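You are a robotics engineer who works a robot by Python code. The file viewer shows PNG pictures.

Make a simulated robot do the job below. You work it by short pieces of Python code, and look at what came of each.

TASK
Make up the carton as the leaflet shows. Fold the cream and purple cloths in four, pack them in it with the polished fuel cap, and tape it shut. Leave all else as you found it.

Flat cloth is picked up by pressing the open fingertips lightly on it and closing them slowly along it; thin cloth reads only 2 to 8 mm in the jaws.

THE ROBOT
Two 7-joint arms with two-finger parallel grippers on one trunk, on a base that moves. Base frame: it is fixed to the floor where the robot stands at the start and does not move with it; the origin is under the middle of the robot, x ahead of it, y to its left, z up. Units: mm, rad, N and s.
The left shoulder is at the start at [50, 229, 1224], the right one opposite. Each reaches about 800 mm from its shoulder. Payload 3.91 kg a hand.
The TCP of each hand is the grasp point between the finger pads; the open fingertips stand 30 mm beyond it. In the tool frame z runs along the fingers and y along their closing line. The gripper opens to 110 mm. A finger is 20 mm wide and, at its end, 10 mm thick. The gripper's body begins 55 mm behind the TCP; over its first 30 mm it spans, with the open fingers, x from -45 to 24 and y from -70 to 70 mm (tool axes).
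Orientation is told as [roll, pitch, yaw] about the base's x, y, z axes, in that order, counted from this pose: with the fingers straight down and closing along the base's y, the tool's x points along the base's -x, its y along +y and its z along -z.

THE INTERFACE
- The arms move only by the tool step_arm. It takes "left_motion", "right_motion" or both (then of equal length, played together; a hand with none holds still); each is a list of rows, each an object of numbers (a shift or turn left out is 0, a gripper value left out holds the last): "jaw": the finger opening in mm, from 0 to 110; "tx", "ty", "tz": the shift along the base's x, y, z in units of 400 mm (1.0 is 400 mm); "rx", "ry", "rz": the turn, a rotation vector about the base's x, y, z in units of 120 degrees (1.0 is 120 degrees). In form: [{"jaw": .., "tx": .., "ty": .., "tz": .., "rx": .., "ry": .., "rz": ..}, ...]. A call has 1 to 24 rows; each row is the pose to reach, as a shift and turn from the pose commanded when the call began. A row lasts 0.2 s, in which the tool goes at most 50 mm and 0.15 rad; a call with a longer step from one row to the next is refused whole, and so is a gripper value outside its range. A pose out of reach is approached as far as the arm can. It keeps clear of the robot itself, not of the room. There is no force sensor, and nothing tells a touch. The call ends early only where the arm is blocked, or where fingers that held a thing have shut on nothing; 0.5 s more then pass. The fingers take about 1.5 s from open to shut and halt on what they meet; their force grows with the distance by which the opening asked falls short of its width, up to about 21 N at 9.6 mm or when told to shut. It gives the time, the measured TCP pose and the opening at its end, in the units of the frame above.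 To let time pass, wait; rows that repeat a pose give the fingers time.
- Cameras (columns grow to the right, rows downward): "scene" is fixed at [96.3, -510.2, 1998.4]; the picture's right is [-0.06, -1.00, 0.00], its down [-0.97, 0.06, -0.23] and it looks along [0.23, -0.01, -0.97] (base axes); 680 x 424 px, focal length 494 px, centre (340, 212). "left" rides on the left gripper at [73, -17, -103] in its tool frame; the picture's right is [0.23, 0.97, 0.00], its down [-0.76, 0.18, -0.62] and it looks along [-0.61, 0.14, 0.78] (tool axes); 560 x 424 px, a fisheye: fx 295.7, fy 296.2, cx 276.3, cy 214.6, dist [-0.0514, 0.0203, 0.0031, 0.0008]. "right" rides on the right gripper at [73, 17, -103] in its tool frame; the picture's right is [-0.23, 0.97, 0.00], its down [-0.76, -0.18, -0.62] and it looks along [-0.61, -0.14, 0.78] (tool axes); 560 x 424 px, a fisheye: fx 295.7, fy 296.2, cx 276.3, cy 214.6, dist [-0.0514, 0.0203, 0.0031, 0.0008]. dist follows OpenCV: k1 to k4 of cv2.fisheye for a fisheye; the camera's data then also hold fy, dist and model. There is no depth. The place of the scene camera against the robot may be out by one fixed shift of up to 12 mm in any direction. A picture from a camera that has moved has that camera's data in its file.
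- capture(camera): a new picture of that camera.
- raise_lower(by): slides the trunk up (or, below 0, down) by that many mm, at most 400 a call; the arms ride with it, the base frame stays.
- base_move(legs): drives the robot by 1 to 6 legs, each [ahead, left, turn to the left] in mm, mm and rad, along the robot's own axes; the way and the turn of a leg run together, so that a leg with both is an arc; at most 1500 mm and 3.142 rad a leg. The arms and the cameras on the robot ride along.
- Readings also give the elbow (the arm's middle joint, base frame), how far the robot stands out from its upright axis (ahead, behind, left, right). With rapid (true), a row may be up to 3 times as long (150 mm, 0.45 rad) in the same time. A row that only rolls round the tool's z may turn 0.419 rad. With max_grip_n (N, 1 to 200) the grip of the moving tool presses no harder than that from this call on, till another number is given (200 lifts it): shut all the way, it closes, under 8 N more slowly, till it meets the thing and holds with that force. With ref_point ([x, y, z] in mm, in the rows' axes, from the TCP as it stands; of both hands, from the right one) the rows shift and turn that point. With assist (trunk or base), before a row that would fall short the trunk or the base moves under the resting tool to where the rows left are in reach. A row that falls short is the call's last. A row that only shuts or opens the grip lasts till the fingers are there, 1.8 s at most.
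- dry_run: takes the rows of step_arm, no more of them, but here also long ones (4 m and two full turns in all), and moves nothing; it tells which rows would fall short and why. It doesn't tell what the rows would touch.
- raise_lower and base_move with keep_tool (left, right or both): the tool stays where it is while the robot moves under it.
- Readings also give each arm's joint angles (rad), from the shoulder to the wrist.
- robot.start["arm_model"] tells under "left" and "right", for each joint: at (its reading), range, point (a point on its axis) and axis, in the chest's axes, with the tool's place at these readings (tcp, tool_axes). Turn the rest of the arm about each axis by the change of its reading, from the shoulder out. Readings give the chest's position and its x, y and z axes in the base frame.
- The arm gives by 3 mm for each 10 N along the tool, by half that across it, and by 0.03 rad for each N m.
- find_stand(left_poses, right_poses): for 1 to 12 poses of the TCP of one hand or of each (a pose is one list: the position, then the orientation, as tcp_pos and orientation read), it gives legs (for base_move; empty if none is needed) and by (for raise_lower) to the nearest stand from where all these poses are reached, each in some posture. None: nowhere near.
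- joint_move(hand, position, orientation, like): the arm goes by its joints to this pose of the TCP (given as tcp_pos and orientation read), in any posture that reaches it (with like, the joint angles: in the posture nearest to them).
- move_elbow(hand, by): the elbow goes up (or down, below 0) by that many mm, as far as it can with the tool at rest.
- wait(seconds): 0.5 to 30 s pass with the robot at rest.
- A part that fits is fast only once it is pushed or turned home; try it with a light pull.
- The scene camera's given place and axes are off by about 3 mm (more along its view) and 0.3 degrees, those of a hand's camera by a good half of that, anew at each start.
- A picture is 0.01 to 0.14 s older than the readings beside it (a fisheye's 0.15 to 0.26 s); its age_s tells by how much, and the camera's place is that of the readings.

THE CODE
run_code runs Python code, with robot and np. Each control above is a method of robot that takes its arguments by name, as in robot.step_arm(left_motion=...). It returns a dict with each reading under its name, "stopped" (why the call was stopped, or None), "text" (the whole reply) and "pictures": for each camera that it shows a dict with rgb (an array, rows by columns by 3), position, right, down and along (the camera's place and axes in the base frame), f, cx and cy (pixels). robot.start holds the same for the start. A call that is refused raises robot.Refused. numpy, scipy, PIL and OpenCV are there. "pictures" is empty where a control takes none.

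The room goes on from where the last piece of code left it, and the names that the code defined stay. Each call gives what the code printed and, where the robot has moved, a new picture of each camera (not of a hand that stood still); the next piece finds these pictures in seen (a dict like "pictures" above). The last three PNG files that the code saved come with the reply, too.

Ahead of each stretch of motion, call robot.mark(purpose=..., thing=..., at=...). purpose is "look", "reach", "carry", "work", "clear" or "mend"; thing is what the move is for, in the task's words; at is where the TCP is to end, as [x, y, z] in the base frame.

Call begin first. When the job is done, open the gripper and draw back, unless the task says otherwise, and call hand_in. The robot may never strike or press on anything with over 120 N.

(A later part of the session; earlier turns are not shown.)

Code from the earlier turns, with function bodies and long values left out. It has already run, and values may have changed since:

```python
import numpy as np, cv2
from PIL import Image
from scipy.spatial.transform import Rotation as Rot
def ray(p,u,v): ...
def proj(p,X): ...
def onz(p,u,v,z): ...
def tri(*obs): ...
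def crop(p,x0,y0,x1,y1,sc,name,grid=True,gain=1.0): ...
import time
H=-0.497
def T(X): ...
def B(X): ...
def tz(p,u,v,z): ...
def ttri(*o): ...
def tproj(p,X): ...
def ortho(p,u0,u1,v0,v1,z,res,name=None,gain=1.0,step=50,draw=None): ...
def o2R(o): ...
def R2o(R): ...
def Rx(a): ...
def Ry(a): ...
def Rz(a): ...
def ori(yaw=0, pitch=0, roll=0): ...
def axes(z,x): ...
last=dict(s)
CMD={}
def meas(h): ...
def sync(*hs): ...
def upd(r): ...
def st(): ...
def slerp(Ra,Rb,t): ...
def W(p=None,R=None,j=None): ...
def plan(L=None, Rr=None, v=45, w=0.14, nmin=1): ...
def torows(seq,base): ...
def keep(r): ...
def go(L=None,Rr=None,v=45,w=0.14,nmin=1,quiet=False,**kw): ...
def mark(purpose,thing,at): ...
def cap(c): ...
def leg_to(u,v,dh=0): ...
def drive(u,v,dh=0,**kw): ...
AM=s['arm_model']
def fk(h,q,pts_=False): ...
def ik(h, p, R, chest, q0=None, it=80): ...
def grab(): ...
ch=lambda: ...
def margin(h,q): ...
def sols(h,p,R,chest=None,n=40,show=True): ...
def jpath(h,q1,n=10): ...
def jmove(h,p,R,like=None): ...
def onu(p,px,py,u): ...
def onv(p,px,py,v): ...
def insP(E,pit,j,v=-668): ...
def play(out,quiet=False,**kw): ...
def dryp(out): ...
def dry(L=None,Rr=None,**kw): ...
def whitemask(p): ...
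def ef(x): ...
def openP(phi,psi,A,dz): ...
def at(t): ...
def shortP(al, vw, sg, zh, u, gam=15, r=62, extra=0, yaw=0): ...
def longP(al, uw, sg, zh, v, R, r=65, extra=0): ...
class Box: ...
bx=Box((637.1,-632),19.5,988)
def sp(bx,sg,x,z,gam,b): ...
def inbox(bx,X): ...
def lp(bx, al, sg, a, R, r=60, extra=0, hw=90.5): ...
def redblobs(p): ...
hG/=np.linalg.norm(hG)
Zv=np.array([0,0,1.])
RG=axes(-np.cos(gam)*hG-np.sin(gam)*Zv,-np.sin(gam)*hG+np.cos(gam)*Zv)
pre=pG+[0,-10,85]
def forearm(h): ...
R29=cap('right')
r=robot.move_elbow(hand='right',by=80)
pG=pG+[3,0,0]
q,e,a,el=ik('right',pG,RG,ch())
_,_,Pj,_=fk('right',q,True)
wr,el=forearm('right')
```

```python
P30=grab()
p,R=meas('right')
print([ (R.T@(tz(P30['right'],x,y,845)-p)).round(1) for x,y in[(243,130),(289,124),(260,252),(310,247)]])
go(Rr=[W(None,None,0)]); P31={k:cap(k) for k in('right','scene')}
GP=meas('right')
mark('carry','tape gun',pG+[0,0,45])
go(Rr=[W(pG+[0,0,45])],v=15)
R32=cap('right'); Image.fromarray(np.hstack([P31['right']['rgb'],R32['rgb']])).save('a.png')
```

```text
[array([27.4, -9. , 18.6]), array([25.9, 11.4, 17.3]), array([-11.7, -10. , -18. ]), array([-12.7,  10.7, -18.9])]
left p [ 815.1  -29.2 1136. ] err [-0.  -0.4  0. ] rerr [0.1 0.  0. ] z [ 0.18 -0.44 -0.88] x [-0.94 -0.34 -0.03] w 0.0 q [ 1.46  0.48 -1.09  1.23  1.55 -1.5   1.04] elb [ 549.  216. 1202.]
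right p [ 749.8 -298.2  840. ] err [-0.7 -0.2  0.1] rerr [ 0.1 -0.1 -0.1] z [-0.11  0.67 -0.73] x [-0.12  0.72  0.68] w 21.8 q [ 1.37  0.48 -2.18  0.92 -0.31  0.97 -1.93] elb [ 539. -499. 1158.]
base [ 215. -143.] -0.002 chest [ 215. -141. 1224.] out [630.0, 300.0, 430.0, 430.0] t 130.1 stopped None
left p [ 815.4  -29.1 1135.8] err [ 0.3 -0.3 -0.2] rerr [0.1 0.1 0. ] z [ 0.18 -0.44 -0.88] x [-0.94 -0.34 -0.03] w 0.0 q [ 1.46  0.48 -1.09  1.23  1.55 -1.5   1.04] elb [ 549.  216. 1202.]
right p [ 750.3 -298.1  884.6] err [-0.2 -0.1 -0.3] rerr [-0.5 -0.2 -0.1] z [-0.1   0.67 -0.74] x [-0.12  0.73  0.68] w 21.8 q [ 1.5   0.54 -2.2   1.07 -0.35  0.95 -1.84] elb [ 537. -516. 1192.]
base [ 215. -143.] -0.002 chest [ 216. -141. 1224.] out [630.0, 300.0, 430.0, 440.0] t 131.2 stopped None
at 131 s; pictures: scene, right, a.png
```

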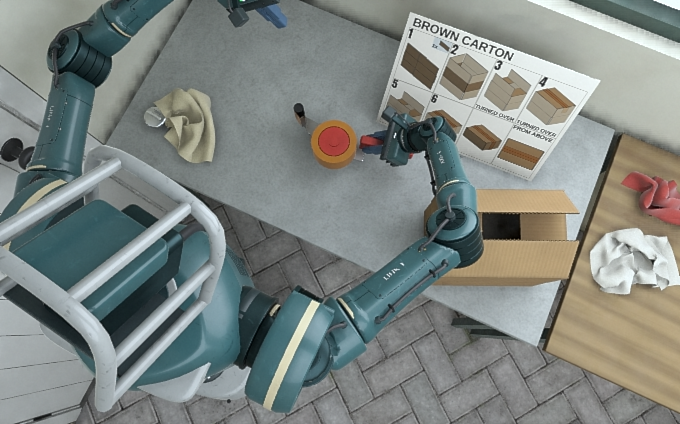

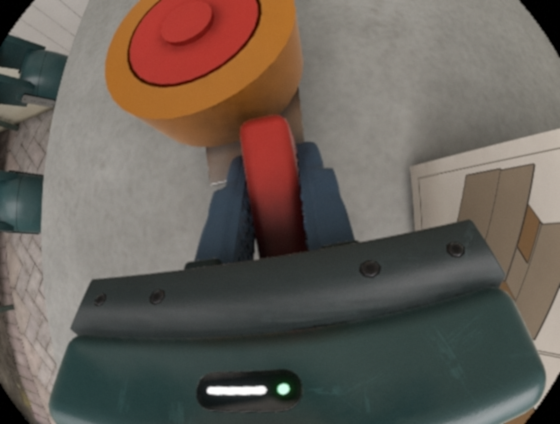

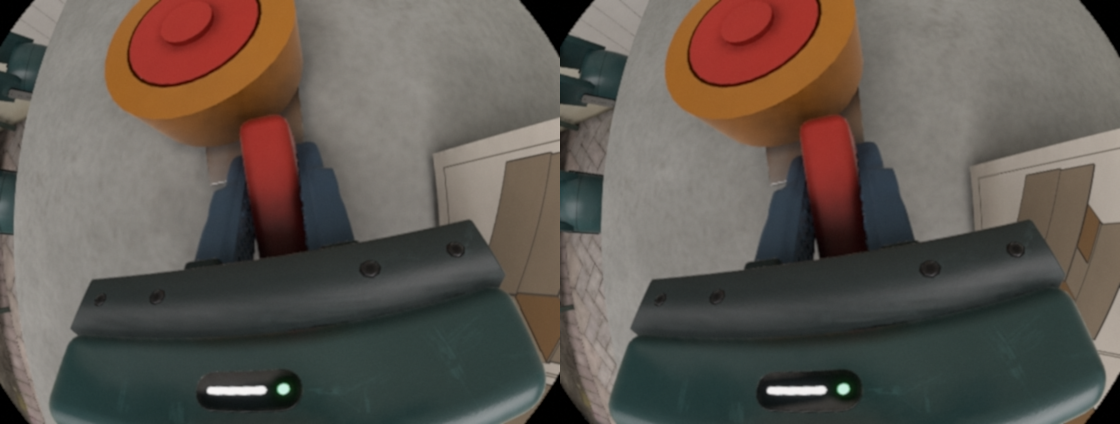

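```python
gG=np.array([-0.987,-0.16,0]); gG/=np.linalg.norm(gG); G0=np.stack([hG,gG,np.cross(hG,gG)],1)
G_R=G0.T@RG                       # tool axes in gun axes (h,g,n)
G_p=np.array([201.5,34.8,-12.])   # TCP from the roller centre in gun axes
def gunW(bx,a,z,E,b=0,j=0):
    t=bx.R@[0,1,0]; e=np.radians(E); h=np.cos(e)*t+np.sin(e)*Zv; g=-np.sin(e)*t+np.cos(e)*Zv; G=np.stack([h,g,np.cross(h,g)],1)
    return W(bx.p(b,a,z)+G@G_p,G@G_R,j)
def rollerNow(bx):
    p,R=meas('right'); G=R@G_R.T; c=p-G@G_p; h=bx.R.T@G[:,0]
    return inbox(bx,c).round(1),round(float(np.degrees(np.arctan2(h[2],h[1]))),1),round(float(np.degrees(np.arcsin(h[0]))),1)
def ikc(h,p,R,chest,q0,n=12):
    # continuation with a pull towards mid-range joints
    rg=np.array(AM[h]['range']); q=np.array(q0,float)
    for _ in range(n):
        q,e,a,el=ik(h,p,R,chest,q,it=30)
        pos,Rr,P,A=fk(h,q,True); J=np.r_[np.cross(A,pos-P).T/300,A.T]; N=np.linalg.svd(J)[2][-1]
        gr=1/np.maximum(q-rg[:,0],.03)**2-1/np.maximum(rg[:,1]-q,.03)**2; gr[3]=0
        q=q+N*np.clip(0.03*(N@gr),-.08,.08)
    return ik(h,p,R,chest,q,it=30)
def track(h,wps,chest,q0,show=False):
    q=q0; worst=9; em=0
    for w_ in wps:
        q,e,a,el=ikc(h,w_[0],w_[1],np.array(chest,float),q,n=6); m=margin(h,q); worst=min(worst,m); em=max(em,e)
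        if show: print('   ',q.round(2),round(m,2),round(e,1),'elb',el.round())
    return round(worst,2),round(em,1)
RS=[gunW(bx,*q) for q in [(-170,60,88),(-143.5,-42,88),(-132,16.5,85),(0,16.5,75),(132,16.5,40),(143.5,-42,25),(150,-42,60)]]
LS=[bx.tip(0,85,90,ori(-90,0,-40),76),bx.tip(0,85,8,ori(-90,0,-40),76),bx.tip(0,260,120,ori(-90,0,-40),76),bx.tip(65,100,8,ori(-90,-10,-20),0)]
for cu,cv,cz,dh in [(150,-450,1224,0),(200,-450,1224,0),(150,-520,1224,0),(200,-520,1224,0),(200,-520,1280,0),(150,-520,1224,.34),(120,-600,1224,.34),(150,-600,1224,.34),(150,-600,1280,.34),(200,-600,1224,0)]:
    c=[cu,cv,cz,dh]; print(c,track('right',RS,c,[1.3,.6,-1.3,1.5,-2.,1.2,-2.2]),track('left',LS,c,[1.3,.6,-1.2,1.5,1.2,-1.3,0]))
```

```text
[150, -450, 1224, 0] (0.03, 28.9) (0.3, 0.5)
[200, -450, 1224, 0] (0.03, 49.3) (0.12, 0.6)
[150, -520, 1224, 0] (0.03, 56.6) (0.3, 0.4)
[200, -520, 1224, 0] (0.03, 77.4) (0.12, 0.4)
[200, -520, 1280, 0] (0.03, 72.3) (0.1, 0.2)
[150, -520, 1224, 0.34] (0.03, 18.2) (0.21, 0.3)
[120, -600, 1224, 0.34] (0.03, 35.6) (0.27, 0.3)
[150, -600, 1224, 0.34] (0.03, 47.4) (0.41, 0.4)
[150, -600, 1280, 0.34] (0.03, 47.5) (0.39, 0.4)
[200, -600, 1224, 0] (0.03, 111.3) (0.21, 0.1)
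at 131 s; pictures: none, as the robot has not moved
```

```python
track('right',RS,[150,-450,1224,0],[1.3,.6,-1.3,1.5,-2.,1.2,-2.2],True)
for w_ in (RS[1],RS[5]):
    print(w_[0].round(),w_[1][:,2].round(2)); sols('right',w_[0],w_[1],[150,-400,1224,0],n=30)
```

```text
[ 1.91  1.27 -1.48  1.73 -1.57  1.15 -2.97] 0.03 5.9 elb [ 303. -970. 1262.]
    [ 1.83  1.35 -1.69  1.89 -1.7   0.88 -2.88] 0.12 0.3 elb [ 285. -977. 1244.]
    [ 1.91  1.29 -1.6   1.92 -1.7   1.06 -2.82] 0.18 0.1 elb [ 298. -972. 1259.]
    [ 1.98  0.94 -1.6   2.24 -2.    1.36 -2.23] 0.27 0.0 elb [ 384. -917. 1302.]
    [ 2.25 -0.24 -1.88  1.93 -1.86  1.73 -1.78] 0.16 0.4 elb [ 434. -586. 1406.]
    [ 1.81 -0.37 -1.99  1.77 -2.23  1.98 -1.95] 0.03 28.9 elb [ 476. -549. 1284.]
    [ 2.12  0.05 -1.86  2.12 -2.02  1.59 -1.61] 0.39 0.0 elb [ 468. -675. 1381.]
[ 683. -797. 1149.] [ 0.7   0.22 -0.68]
   [ 1.38  1.4  -1.19  1.79  1.51 -0.95  0.05] m 0.72 elb [ 270. -932. 1218.]
   [-0.57  1.83  0.58  1.79  1.72 -0.7   0.03] m 0.58 elb [ 262. -926. 1290.]
   [ 0.62  0.88  0.03  1.79  1.09 -1.53 -0.12] m 0.48 elb [ 330. -869. 1076.]
   [-0.32  2.36 -0.11  1.79 -0.19  0.26  2.32] m 0.21 elb [ 288. -850. 1424.]
   [ 0.72  0.46  0.34  1.79  0.71 -1.88 -0.4 ] m 0.13 elb [ 396. -772. 1029.]
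   [-0.32  2.31 -0.07  1.79  2.74 -0.27 -0.65] m 0.12 elb [ 283. -859. 1415.]
   [ 1.47 -0.31  1.28  1.79 -0.67 -1.9  -1.55] m 0.1 elb [ 500. -554. 1198.]
   [-0.31  2.14  0.06  1.79 -0.93  0.38  2.91] m 0.09 elb [ 271. -889. 1379.]
[ 522. -342. 1063.] [ 0.9  -0.34 -0.29]
   [ 0.17 -0.35 -1.14  1.86 -1.31 -1.73 -0.34] m 0.05 elb [ 257. -505.  945.]
   [ 0.16 -0.36 -1.13  1.86  1.83  1.72  2.8 ] m 0.05 elb [ 254. -504.  945.]
at 131 s; pictures: none, as the robot has not moved
```

```python
t0=time.time()
RS=[gunW(bx,*q) for q in [(-143.5,-42,86),(0,16.5,70),(132,16.5,42),(143.5,-42,34)]]
LS=[bx.tip(0,85,8,ori(-90,0,-40),76),bx.tip(65,100,8,ori(-90,-10,-20),0)]
for cu,cv,cz,dh in [(80,-400,1224,0),(80,-330,1224,0),(130,-300,1224,0),(130,-380,1224,0),(80,-450,1224,.34),(40,-450,1224,.34),(60,-380,1224,.17),(100,-380,1260,.17)]:
    c=[cu,cv,cz,dh]; print(c,'B',track('right',RS,c,[1.8,1.3,-1.6,1.8,-1.7,.9,-2.8]),'A',track('right',RS,c,[1.38,1.4,-1.19,1.79,1.51,-.95,.05]),track('left',LS,c,[1.3,.6,-1.2,1.5,1.2,-1.3,0]),round(time.time()-t0))
```

```text
[80, -400, 1224, 0] B (0.03, 10.8) A (0.2, 0.5) (0.14, 0.4) 0
[80, -330, 1224, 0] B (0.03, 25.2) A (0.22, 0.4) (0.03, 23.4) 0
[130, -300, 1224, 0] B (0.03, 34.3) A (0.15, 0.6) (0.03, 11.2) 1
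[130, -380, 1224, 0] B (0.03, 11.6) A (0.15, 0.7) (0.3, 0.4) 1
[80, -450, 1224, 0.34] B (0.04, 0.4) A (0.22, 0.4) (0.03, 47.9) 1
[40, -450, 1224, 0.34] B (0.03, 111.5) A (0.27, 0.8) (0.03, 72.9) 1
[60, -380, 1224, 0.17] B (0.03, 17.8) A (0.25, 0.4) (0.03, 50.0) 1
[100, -380, 1260, 0.17] B (0.03, 119.6) A (0.22, 0.3) (0.03, 28.0) 2
at 131 s; pictures: none, as the robot has not moved
```

```python
RS=[gunW(bx,*q) for q in [(-143.5,-42,86),(-132,16.5,82),(-60,16.5,76),(0,16.5,70),(70,16.5,58),(132,16.5,42),(143.5,-42,34),(150,-42,60)]]
for c in ([115,-390,1224,0],[115,-390,1270,0]):
    print(c); print(track('right',RS,c,[1.38,1.4,-1.19,1.79,1.51,-.95,.05],True)); print(track('left',LS,c,[1.3,.6,-1.2,1.5,1.2,-1.3,0],True))
print(track('right',RS,[90,-440,1224,.3],[1.8,1.3,-1.6,1.8,-1.7,.9,-2.8],True))
```

```text
[115, -390, 1224, 0]
    [ 1.35  1.3  -1.13  1.67  1.46 -0.98  0.  ] 0.84 0.0 elb [ 266. -913. 1210.]
    [ 1.45  1.24 -1.06  1.73  1.38 -1.17  0.09] 0.78 0.2 elb [ 281. -907. 1220.]
    [ 1.49  1.16 -1.1   2.02  1.15 -1.3   0.4 ] 0.5 0.7 elb [ 306. -896. 1222.]
    [ 1.6   0.99 -1.23  2.17  1.01 -1.48  0.64] 0.34 0.5 elb [ 350. -868. 1237.]
    [ 1.95  0.6  -1.65  2.23  0.96 -1.65  1.01] 0.28 0.0 elb [ 413. -779. 1320.]
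    [ 2.21  0.01 -1.93  2.07  1.14 -1.69  1.3 ] 0.31 0.0 elb [ 419. -605. 1402.]
    [ 2.05 -0.25 -2.08  1.95  1.07 -1.78  1.41] 0.16 0.0 elb [ 432. -527. 1353.]
    [ 2.09  0.29 -1.92  2.2   1.   -1.53  1.41] 0.31 0.1 elb [ 431. -688. 1368.]
(0.16, 0.7)
    [ 1.22  0.13 -1.32  1.49  1.17 -1.04  0.06] 0.53 0.2 elb [ 458. -139. 1123.]
    [ 1.44 -0.11 -1.38  0.78  1.62 -1.36 -0.41] 0.29 0.1 elb [ 469. -216. 1188.]
(0.29, 0.2)
[115, -390, 1270, 0]
    [ 1.27  1.31 -1.18  1.69  1.43 -0.86  0.01] 0.83 0.1 elb [ 260. -914. 1248.]
    [ 1.35  1.28 -1.09  1.78  1.34 -1.04  0.11] 0.73 0.2 elb [ 269. -911. 1256.]
    [ 1.37  1.19 -1.11  2.06  1.06 -1.21  0.44] 0.45 0.0 elb [ 295. -900. 1252.]
    [ 1.45  1.01 -1.21  2.22  0.87 -1.44  0.67] 0.3 0.6 elb [ 346. -871. 1254.]
    [ 1.78  0.6  -1.65  2.27  0.79 -1.68  1.04] 0.25 0.0 elb [ 426. -779. 1324.]
    [ 2.05 -0.01 -1.97  2.08  1.01 -1.76  1.36] 0.25 0.4 elb [ 443. -597. 1406.]
    [ 1.89 -0.27 -2.14  1.91  0.95 -1.83  1.44] 0.13 0.4 elb [ 448. -521. 1353.]
    [ 1.96  0.26 -1.97  2.2   0.86 -1.56  1.47] 0.31 0.1 elb [ 450. -681. 1379.]
(0.13, 0.6)
    [ 1.14  0.13 -1.34  1.45  1.11 -0.97  0.02] 0.53 0.3 elb [ 448. -140. 1144.]
    [ 1.36 -0.13 -1.38  0.74  1.57 -1.31 -0.45] 0.27 0.1 elb [ 464. -221. 1210.]
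(0.27, 0.3)
    [ 0.83  1.78 -0.77  1.88 -1.61  0.79 -2.97] 0.03 0.0 elb [ 269. -945. 1269.]
    [ 0.54  1.84 -0.34  1.93 -1.61  0.91 -2.88] 0.12 0.0 elb [ 273. -938. 1298.]
    [ 0.1   1.89  0.13  2.18 -1.86  1.02 -2.48] 0.33 0.2 elb [ 302. -922. 1325.]
    [-0.28  2.11  0.51  2.3  -1.96  1.12 -2.13] 0.21 0.0 elb [ 343. -875. 1380.]
    [-0.87  2.42  1.15  2.31 -2.04  1.62 -1.91] 0.15 0.0 elb [ 446. -770. 1376.]
    [-1.12  2.54  1.4   2.36 -2.15  1.98 -2.03] 0.03 90.5 elb [ 483. -726. 1336.]
    [-1.12  2.54  1.23  2.45 -2.26  1.98 -2.  ] 0.03 153.2 elb [ 484. -726. 1333.]
    [-1.12  2.54  1.26  2.3  -2.16  1.69 -1.76] 0.03 24.4 elb [ 484. -726. 1334.]
(0.03, 153.2)
at 131 s; pictures: none, as the robot has not moved
```

```python
cB=np.array([115,-390,1224.])
up=np.array([730,-330,1130.])
q0,e,a,el=ik('right',up,RG,ch()); print(q0,e)
ps=gunW(bx,-185,20,86)
q1,e,a,el=ikc('right',ps[0],ps[1],cB,[1.35,1.3,-1.13,1.67,1.46,-.98,0]); print(q1,e)
for t in np.linspace(0,1,11):
    p,R=fk('right',q0+(q1-q0)*t); p=p+cB; G=R@G_R.T; c=p-G@G_p
    print(round(t,1),'tcp',p.round(),'roller',c.round(),'inbox',inbox(bx,c).round(),'h',G[:,0].round(2),'n',G[:,2].round(2))
```

```text
[ 2.08   0.756 -2.255  1.387 -0.372  1.206 -1.512] 0.02793985604939922
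[ 1.428  1.217 -0.996  1.46   1.52  -1.181 -0.163] 0.2275358142612357
0.0 tcp [ 629. -579. 1130.] roller [ 631. -375. 1118.] inbox [ 80. 244. 130.] h [ 0.16 -0.99 -0.  ] n [ 0. -0. -1.]
0.1 tcp [ 669. -547. 1176.] roller [ 731. -357. 1223.] inbox [180. 227. 235.] h [-0.14 -0.95 -0.29] n [ 0.02  0.29 -0.96]
0.2 tcp [ 710. -544. 1228.] roller [ 828. -403. 1318.] inbox [256. 152. 330.] h [-0.43 -0.73 -0.53] n [ 0.07  0.56 -0.83]
0.3 tcp [ 748. -570. 1274.] roller [ 909. -500. 1378.] inbox [301.  33. 390.] h [-0.67 -0.39 -0.63] n [ 0.15  0.77 -0.63]
0.4 tcp [ 778. -618. 1304.] roller [ 965. -623. 1388.] inbox [ 313. -101.  400.] h [-0.83 -0.   -0.56] n [ 0.26  0.88 -0.39]
0.5 tcp [ 798. -676. 1315.] roller [ 989. -742. 1347.] inbox [ 295. -221.  359.] h [-0.88  0.34 -0.33] n [ 0.4   0.9  -0.15]
0.6 tcp [ 804. -733. 1305.] roller [ 979. -833. 1269.] inbox [ 255. -303.  281.] h [-0.83  0.55  0.01] n [0.55 0.83 0.05]
0.7 tcp [ 795. -780. 1282.] roller [ 938. -881. 1176.] inbox [ 201. -335.  188.] h [-0.7   0.61  0.38] n [0.7  0.7  0.16]
0.8 tcp [ 773. -812. 1254.] roller [ 873. -885. 1091.] inbox [ 138. -318.  103.] h [-0.5   0.51  0.7 ] n [0.82 0.54 0.19]
0.9 tcp [ 739. -828. 1228.] roller [ 791. -855. 1032.] inbox [  71. -262.   44.] h [-0.27  0.31  0.91] n [0.9  0.41 0.12]
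1.0 tcp [ 694. -830. 1211.] roller [ 699. -806. 1008.] inbox [  -0. -185.   20.] h [-0.02  0.07  1.  ] n [ 0.94  0.33 -0.  ]
at 131 s; pictures: none, as the robot has not moved
```

```python
mark('carry','tape gun',ps[0])
ok=go(Rr=[W(pG+[0,0,90]),W(up)],v=40,quiet=True)
r=drive(115,-390)
```

```text
left p [ 713.1 -277.5 1135.8] err [0. 0. 0.] rerr [0. 0. 0.] z [ 0.18 -0.44 -0.88] x [-0.94 -0.34 -0.03] w 0.0 q [ 1.46  0.48 -1.09  1.23  1.55 -1.5   1.04] elb [ 446.  -34. 1202.]
right p [ 627.8 -578.6 1129.6] err [0. 0. 0.] rerr [0. 0. 0.] z [-0.11  0.67 -0.73] x [-0.12  0.72  0.68] w 21.8 q [ 2.02  0.78 -2.16  1.38 -0.44  1.23 -1.47] elb [ 376. -825. 1316.]
base [ 116. -389.] -0.002 chest [ 114. -389. 1225.] out [630.0, 300.0, 430.0, 500.0] t 136.1 stopped None
at 136 s; pictures: scene, right, left
```

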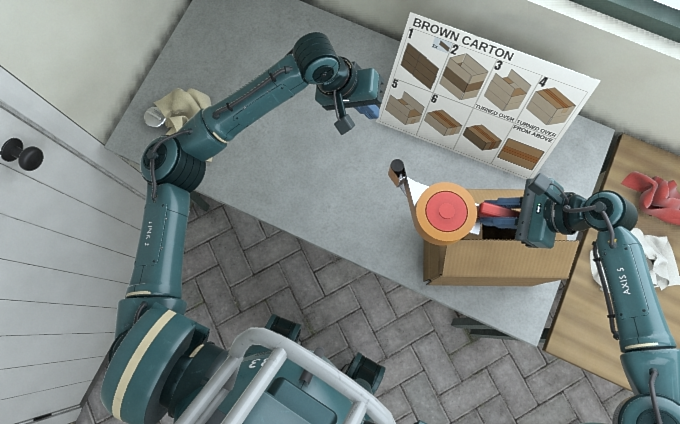

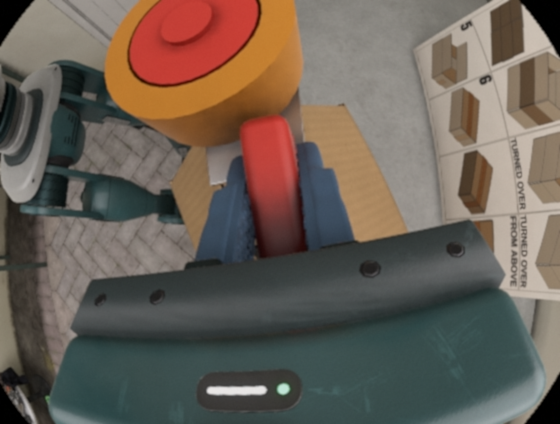

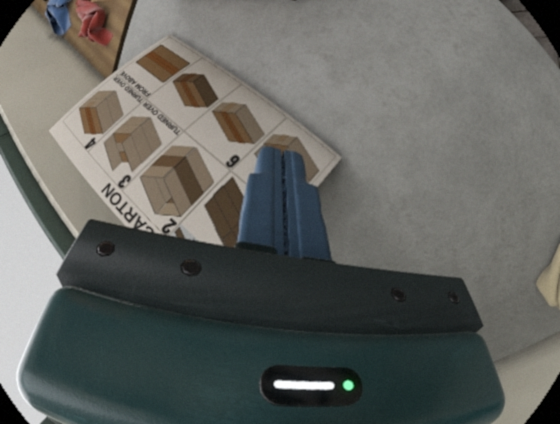

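```python
P33=grab(); crop(P33['scene'],375,145,500,255,9,'a.png',gain=1.1)
RLh=bx.R@ori(-90,0,-40)
mark('reach','carton',[550,-230,1140])
go(L=[W([550,-230,1140],RLh,76)],quiet=True)
ps=gunW(bx,-200,50,86)
q1,e,a,el=ikc('right',ps[0],ps[1],ch(),[1.35,1.3,-1.13,1.67,1.46,-.98,0]); print(q1,e)
mark('carry','tape gun',ps[0])
try: jmove('right',ps[0],ps[1],q1)
except robot.Refused as ex: print('refused',ex)
print(rollerNow(bx))
```

```text
[ 1.516  1.166 -0.994  1.343  1.527 -1.262 -0.228] 0.027059463459683606
refused it found no way there; nothing moved
(array([ 78.6, 245. , 129.7]), -180.0, -10.2)
at 139 s; pictures: scene, left, a.png
```

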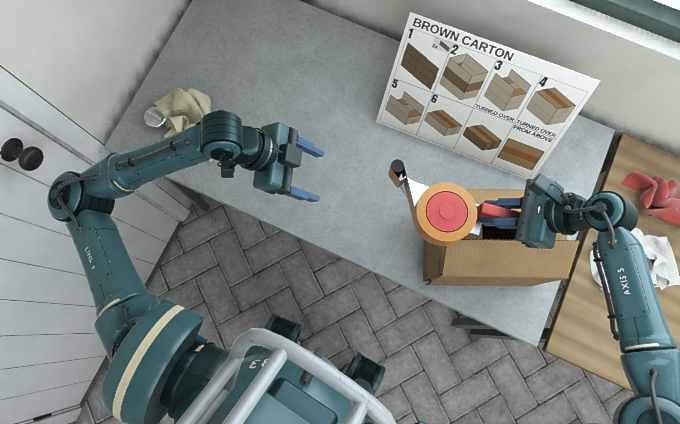

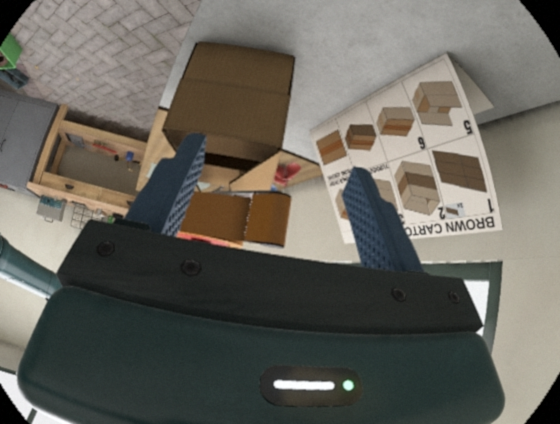

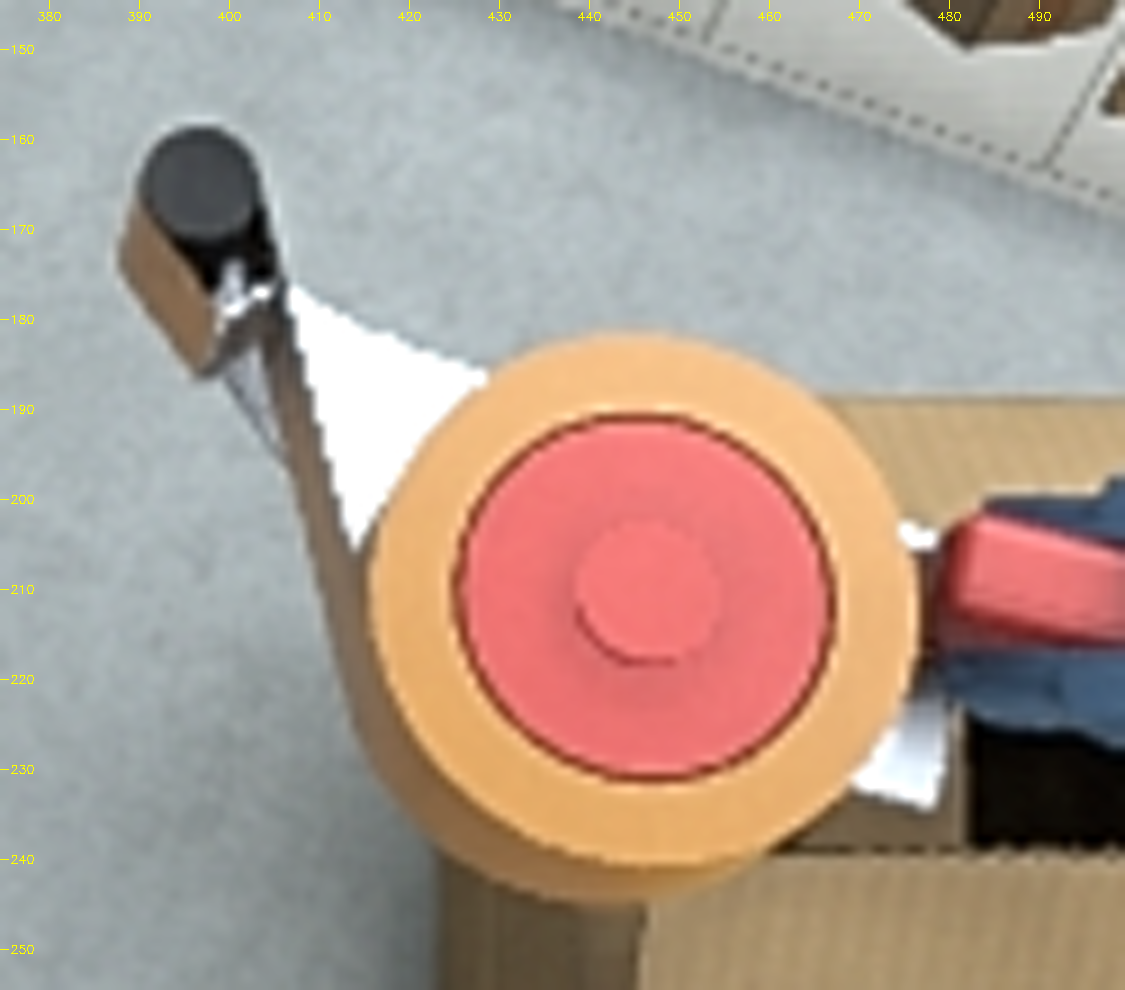

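```python
P34=grab(); crop(P34['left'],160,150,330,270,7,'a.png',gain=1.6)
qc=np.array(last['right_joint angles'])
def showj(qa,qb,n=6):
    for t in np.linspace(0,1,n+1):
        p,R=fk('right',qa+(qb-qa)*t); p=p+ch(); G=R@G_R.T; c=p-G@G_p
        print(round(t,2),'tcp',p.round(),'roller',c.round(),'inbox',inbox(bx,c).round(),'h',G[:,0].round(2),'n',G[:,2].round(2))
qv=np.array([1.55,1.25,-1.5,1.85,0.55,-0.4,-0.45])
showj(qc,qv)
pv,Rv=fk('right',qv); pv=pv+ch()
q=qv
for t in np.linspace(0,1,7)[1:]:
    p=pv+(ps[0]-pv)*t; R=slerp(Rv,ps[1],t); q,e,a,el=ik('right',p,R,ch(),q); G=R@G_R.T; print(q.round(2),round(e,1),'roller',inbox(bx,p-G@G_p).round())
```

```text
0.0 tcp [ 628. -578. 1130.] roller [ 629. -374. 1118.] inbox [ 79. 246. 130.] h [ 0.17 -0.99 -0.  ] n [-0.  0. -1.]
0.17 tcp [ 652. -547. 1157.] roller [ 716. -357. 1200.] inbox [166. 232. 212.] h [-0.15 -0.95 -0.28] n [-0.02  0.29 -0.96]
0.33 tcp [ 678. -543. 1190.] roller [ 804. -402. 1269.] inbox [234. 161. 281.] h [-0.47 -0.73 -0.49] n [-0.01  0.56 -0.83]
0.5 tcp [ 704. -565. 1218.] roller [ 877. -493. 1300.] inbox [273.  51. 312.] h [-0.74 -0.4  -0.54] n [ 0.05  0.77 -0.63]
0.67 tcp [ 723. -606. 1232.] roller [ 921. -606. 1284.] inbox [276. -70. 296.] h [-0.91 -0.02 -0.42] n [ 0.17  0.9  -0.41]
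0.83 tcp [ 729. -656. 1228.] roller [ 925. -716. 1226.] inbox [ 244. -175.  238.] h [-0.94  0.31 -0.17] n [ 0.34  0.92 -0.2 ]
1.0 tcp [ 720. -706. 1210.] roller [ 888. -803. 1143.] inbox [ 179. -245.  155.] h [-0.83  0.54  0.16] n [ 0.53  0.84 -0.06]
[ 1.63  1.27 -1.52  1.84  0.79 -0.5  -0.43] 0.1 roller [ 148. -258.  121.]
[ 1.69  1.28 -1.52  1.8   1.02 -0.61 -0.42] 0.1 roller [ 116. -261.   91.]
[ 1.73  1.28 -1.5   1.73  1.23 -0.73 -0.39] 0.1 roller [  83. -255.   68.]
[ 1.77  1.27 -1.48  1.63  1.41 -0.86 -0.34] 0.1 roller [  53. -241.   52.]
[ 1.8   1.25 -1.46  1.5   1.56 -1.   -0.29] 0.1 roller [  24. -222.   46.]
[ 1.82  1.21 -1.44  1.34  1.68 -1.14 -0.23] 0.1 roller [  -0. -200.   50.]
at 139 s; pictures: a.png
```

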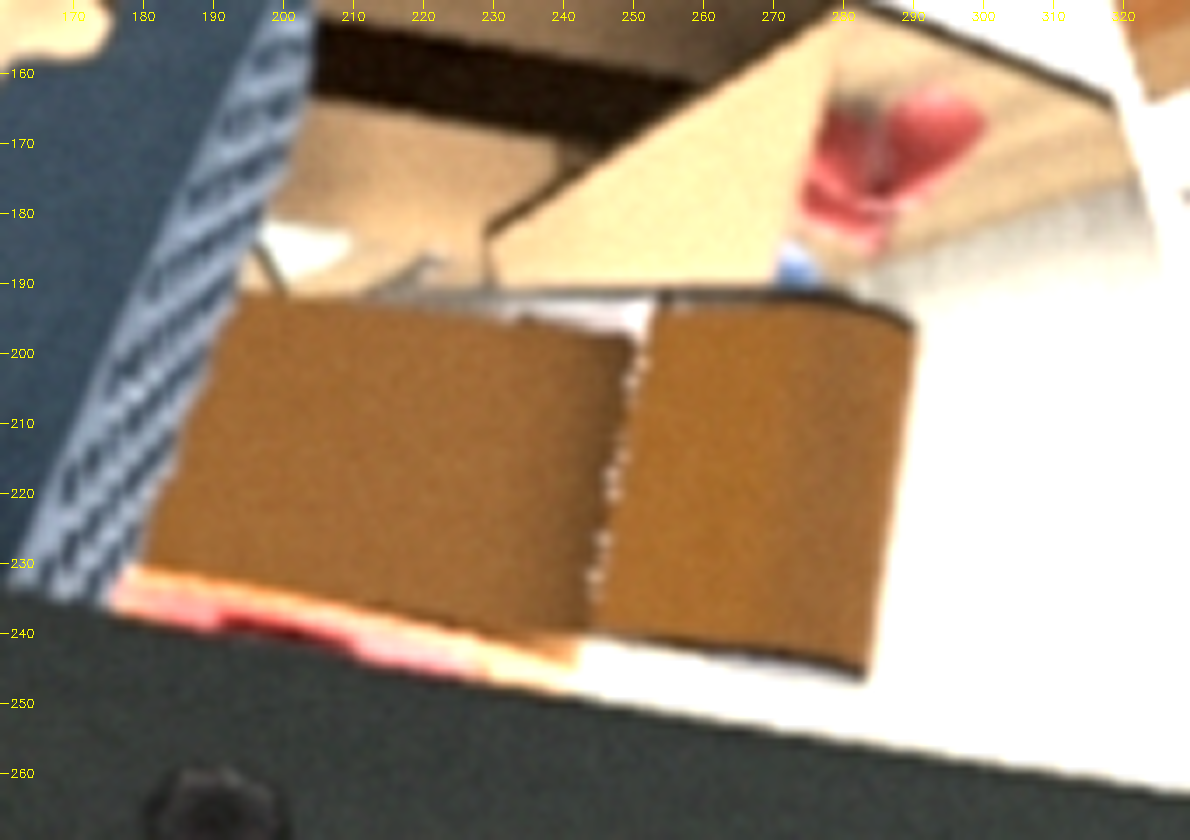

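```python
mark('carry','tape gun',ps[0])
try:
    r=jmove('right',pv,Rv,qv)
    if not r['stopped']:
        dry(Rr=[ps]); go(Rr=[ps],v=40,w=0.12)
except robot.Refused as ex: print('refused',ex)
print(rollerNow(bx))
```

```text
refused it found no way there; nothing moved
(array([ 78.6, 245. , 129.7]), -180.0, -10.2)
at 139 s; pictures: scene
```

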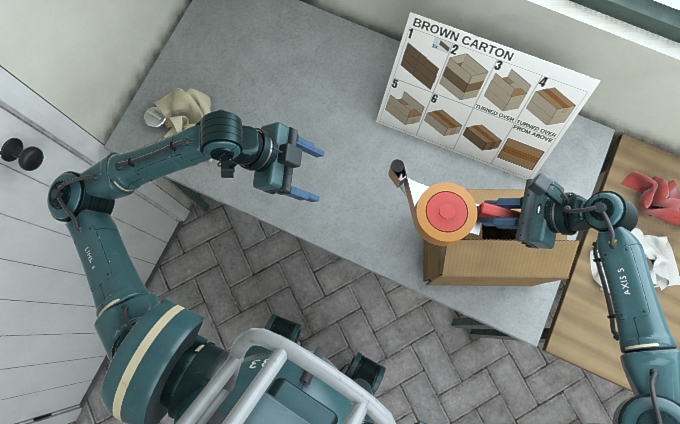

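```python
def jw(h,qa,qb,n):
    out=[]
    for t in np.linspace(0,1,n+1)[1:]:
        p,R=fk(h,qa+(qb-qa)*t); out.append(W(p+ch(),R))
    return out
pathA=jw('right',qc,qv,14)+[ps]
dry(Rr=pathA)
dry(Rr=pathA+[gunW(bx,*q) for q in [(-143.5,-42,86),(-132,16.5,82),(0,16.5,70),(132,16.5,42),(143.5,-42,36)]],v=200,w=0.3)
dry(Rr=[W(CMD['right'][0]+[20,-40,100],slerp(CMD['right'][1],ps[1],.3)),ps])
```

```text
right hand would fall short: row 20 (row 20: the arm is stretched; short by 8.0 mm and 3.892 rad; another posture of the arm reaches the last pose; with assist the robot looks for a place from which the rows are in reach)
right hand would fall short: row 15, 16, 17, 18, 19, 20 (row 15: the arm is stretched; short by 18.0 mm and 3.7 rad; the last pose is in reach with the trunk moved by 50.0 mm; with assist the robot looks for a place from which the rows are in reach)
right hand would fall short: row 15, 16, 17 (row 15: joint 7 at its end (1 is at the shoulder); short by 5.0 mm and 0.035 rad; another posture of the arm reaches the last pose; with assist the robot looks for a place from which the rows are in reach)
at 139 s; pictures: scene
```

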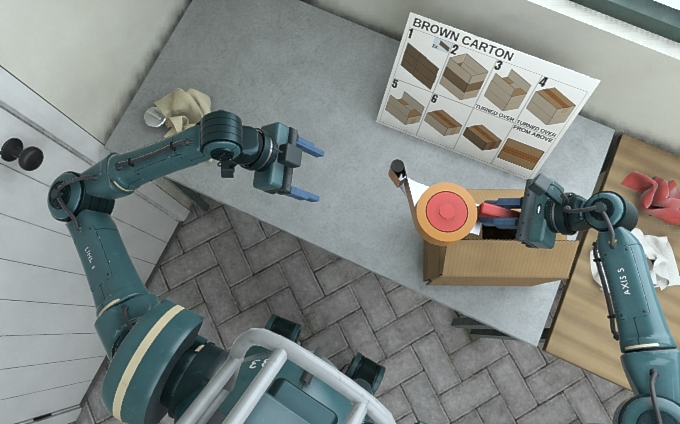

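```python
def torows(seq,base):
    rows=[]; prev=np.zeros(3)
    for p,R,j in seq:
        d=B(p-base[0])/400; rv=Rot.from_matrix(R@base[1].T).as_rotvec(); n=np.linalg.norm(rv)
        if n>1e-6:
            alt=rv*(1-2*np.pi/n)
            if np.linalg.norm(alt-prev)<np.linalg.norm(rv-prev): rv=alt
        prev=rv; rv=B(rv)/np.radians(120)
        rows.append(dict(jaw=float(np.clip(j,0,110)),tx=float(d[0]),ty=float(d[1]),tz=float(d[2]),rx=float(rv[0]),ry=float(rv[1]),rz=float(rv[2])))
    return rows
print(np.degrees(Rot.from_matrix(ps[1]@CMD['right'][1].T).magnitude()))
dry(Rr=pathA)
stroke=[gunW(bx,*q) for q in [(-143.5,-42,86),(-132,16.5,82),(0,16.5,70),(132,16.5,42),(143.5,-42,36)]]
dry(Rr=pathA+stroke,v=200,w=0.3)
```

```text
128.47292648343011
every row is in reach
every row is in reach
at 139 s; pictures: scene
```

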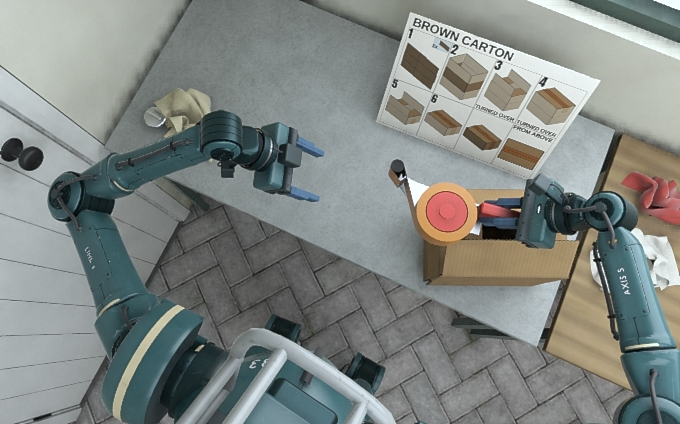

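```python
mark('carry','tape gun',ps[0])
go(Rr=pathA,v=40,w=0.13)
print(rollerNow(bx))
```

```text
left p [ 549.9 -231.  1140.6] err [-0.1 -1.   0.6] rerr [0.1 0.  0.1] z [ 0.21 -0.6  -0.77] x [-0.26  0.72 -0.64] w 76.2 q [ 1.18  1.02 -0.88  2.04  1.73 -1.31 -0.27] elb [ 331.   95. 1168.]
right p [ 699.4 -845.  1240.7] err [-0.1 -1.  -0.7] rerr [-0.3 -0.2  0.1] z [ 0.71  0.2  -0.68] x [-0.62 -0.28 -0.73] w 21.8 q [ 1.71  1.2  -1.28  1.34  1.63 -1.18 -0.23] elb [ 290. -901. 1248.]
base [ 115. -390.] -0.002 chest [ 113. -390. 1223.] out [620.0, 300.0, 560.0, 570.0] t 147.7 stopped None
(array([  -0. , -202.2,   49.2]), 85.6, -0.1)
at 148 s; pictures: scene, right
```

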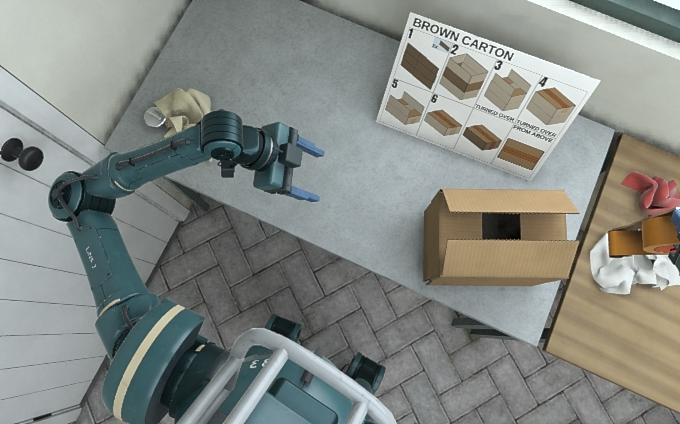

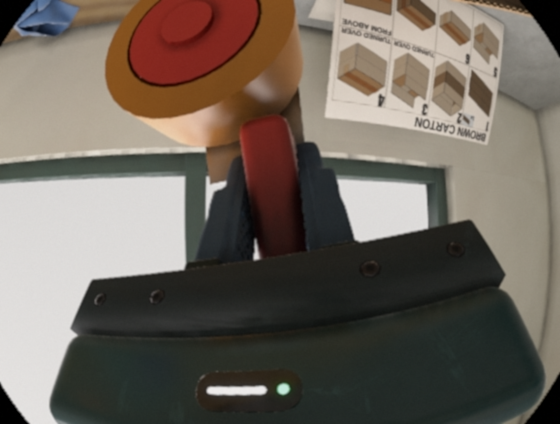

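```python
P35=grab(); S_=P35['scene']; crop(S_,410,175,680,300,5.5,'a.png',gain=1.1)
```

```text
at 148 s; pictures: a.png
```

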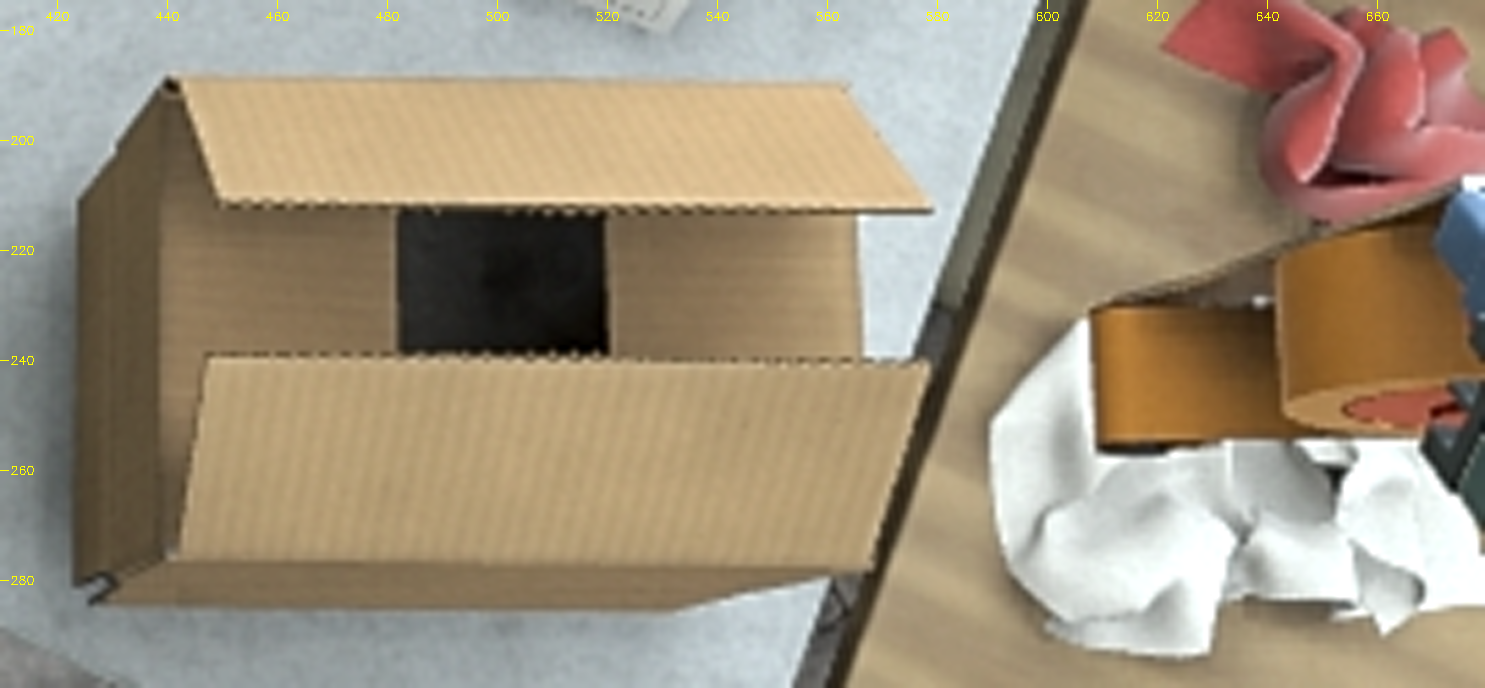

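```python
def fitbox(S_,fl,fr,nl,nr,z):
    c=[tz(S_,*q,z) for q in(fl,fr,nl,nr)]; ctr=np.mean(c,0); d=(c[0]+c[2]-c[1]-c[3])/2; w=(c[0]+c[1]-c[2]-c[3])/2
    print('corners',np.round(c,1),'len',np.linalg.norm(d).round(1),'wid',np.linalg.norm(w).round(1),'beta',np.degrees(np.arctan2(-d[0],d[1])).round(1),np.degrees(np.arctan2(w[1],w[0])).round(1))
    return ctr,np.degrees(np.arctan2(-d[0],d[1]))
ctr,be=fitbox(S_,(442.5,188.3),(563.3,190),(442,276),(568,278),990)
bx=Box(ctr,be,988); print(ctr,be)
print('end walls',inbox(bx,tz(S_,438.5,232,988)),inbox(bx,tz(S_,566,228,988)))
print('free edges',[inbox(bx,tz(S_,*q,1052)).round(1) for q in[(449.5,211.5),(579,213),(447,239),(578.5,240.5)]])
print(rollerNow(bx))
p,R=meas('right'); G=R@G_R.T; c=p-G@G_p
for nn in(-24,24): print(tproj(S_,c+G@[0,-11.5,nn]).round(1),tproj(S_,c+G@[-8,-8,nn]).round(1))
print([inbox(bx,tz(S_,*q,c[2]-8)).round(1) for q in[(608,231),(609,255)]])
```

```text
corners [[ 679.5 -478.9  990. ]
 [ 784.  -712.5  990. ]
 [ 507.2 -548.2  990. ]
 [ 611.5 -782.2  990. ]] len 256.0 wid 185.8 beta 24.1 22.0
[ 645.544 -630.452  990.   ] 24.066162593104075
end walls [ -1.316 135.473   0.   ] [  11.227 -130.731    0.   ]
free edges [array([ 27.7, 125.4,  64. ]), array([  28.5, -129.3,   64. ]), array([-27.3, 132.2,  64. ]), array([ -26.4, -123.2,   64. ])]
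(array([ -24.5, -199.5,   49.2]), 85.6, 0.2)
[607.9 253. ] [607.9 253.7]
[607.2 229. ] [607.3 230. ]
[array([  -2.1, -195. ,   41.2]), array([ -50.4, -191.8,   41.2])]
at 148 s; pictures: none, as the robot has not moved
```

```python
bx=Box(bx.p(0,2,0),be,988)
RLh=ori(-90,0,-40)
Ls=[bx.tip(0,120,110,RLh,76),bx.tip(0,85,72,RLh,76),bx.tip(0,85,8,RLh,76)]
Rs=[gunW(bx,-185,10,86,2),gunW(bx,-172,-25,86,2),gunW(bx,-165,-40,86,2)]
dry(L=Ls,Rr=Rs)
mark('work','carton',Ls[-1][0])
go(L=Ls,Rr=Rs,v=[40,25,10])
print(rollerNow(bx))
```

```text
every row is in reach
left p [ 601.6 -534.5 1025.5] err [-0.6 -1.1  6.5] rerr [-0.6 -0.7 -0.3] z [ 0.27 -0.6  -0.76] x [-0.3   0.69 -0.65] w 75.0 q [ 1.2   0.13 -1.29  1.52  1.07 -1.06  0.16] elb [ 454. -141. 1118.]
right p [ 710.6 -803.4 1151.3] err [-0.7 -1.2 -0.1] rerr [0.1 0.1 0.2] z [ 0.68  0.26 -0.68] x [-0.6  -0.33 -0.73] w 21.8 q [ 1.51  1.21 -1.31  1.45  1.64 -0.95 -0.24] elb [ 290. -902. 1223.]
base [ 115. -390.] -0.002 chest [ 112. -389. 1226.] out [630.0, 300.0, 310.0, 570.0] t 151.5 stopped None
(array([   0.6, -165.2,  -40.1]), 86.2, 0.0)
at 151 s; pictures: scene, right, left
```

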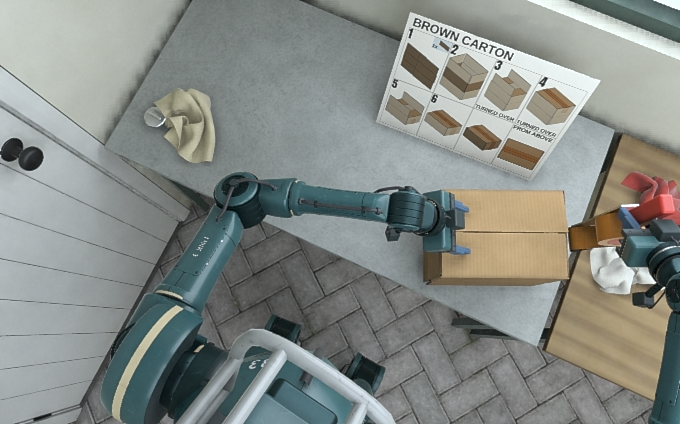

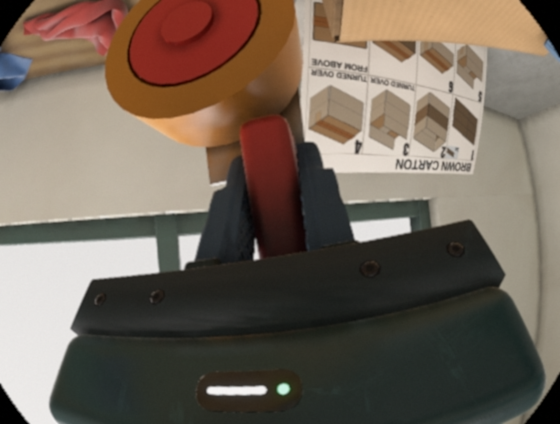

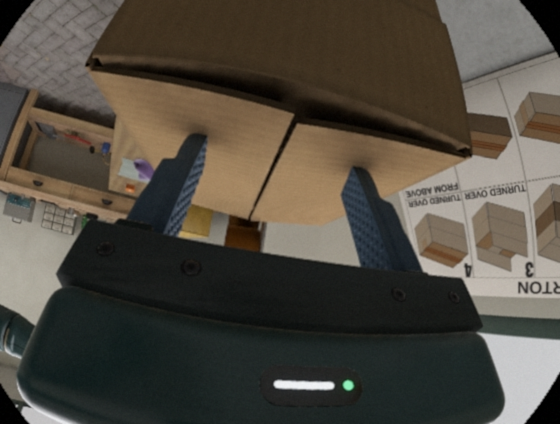

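```python
P36=grab(); crop(P36['left'],180,60,400,270,5,'a.png',gain=1.8); crop(P36['scene'],520,180,640,290,9,'b.png',gain=1.1)
```

```text
at 151 s; pictures: a.png, b.png
```

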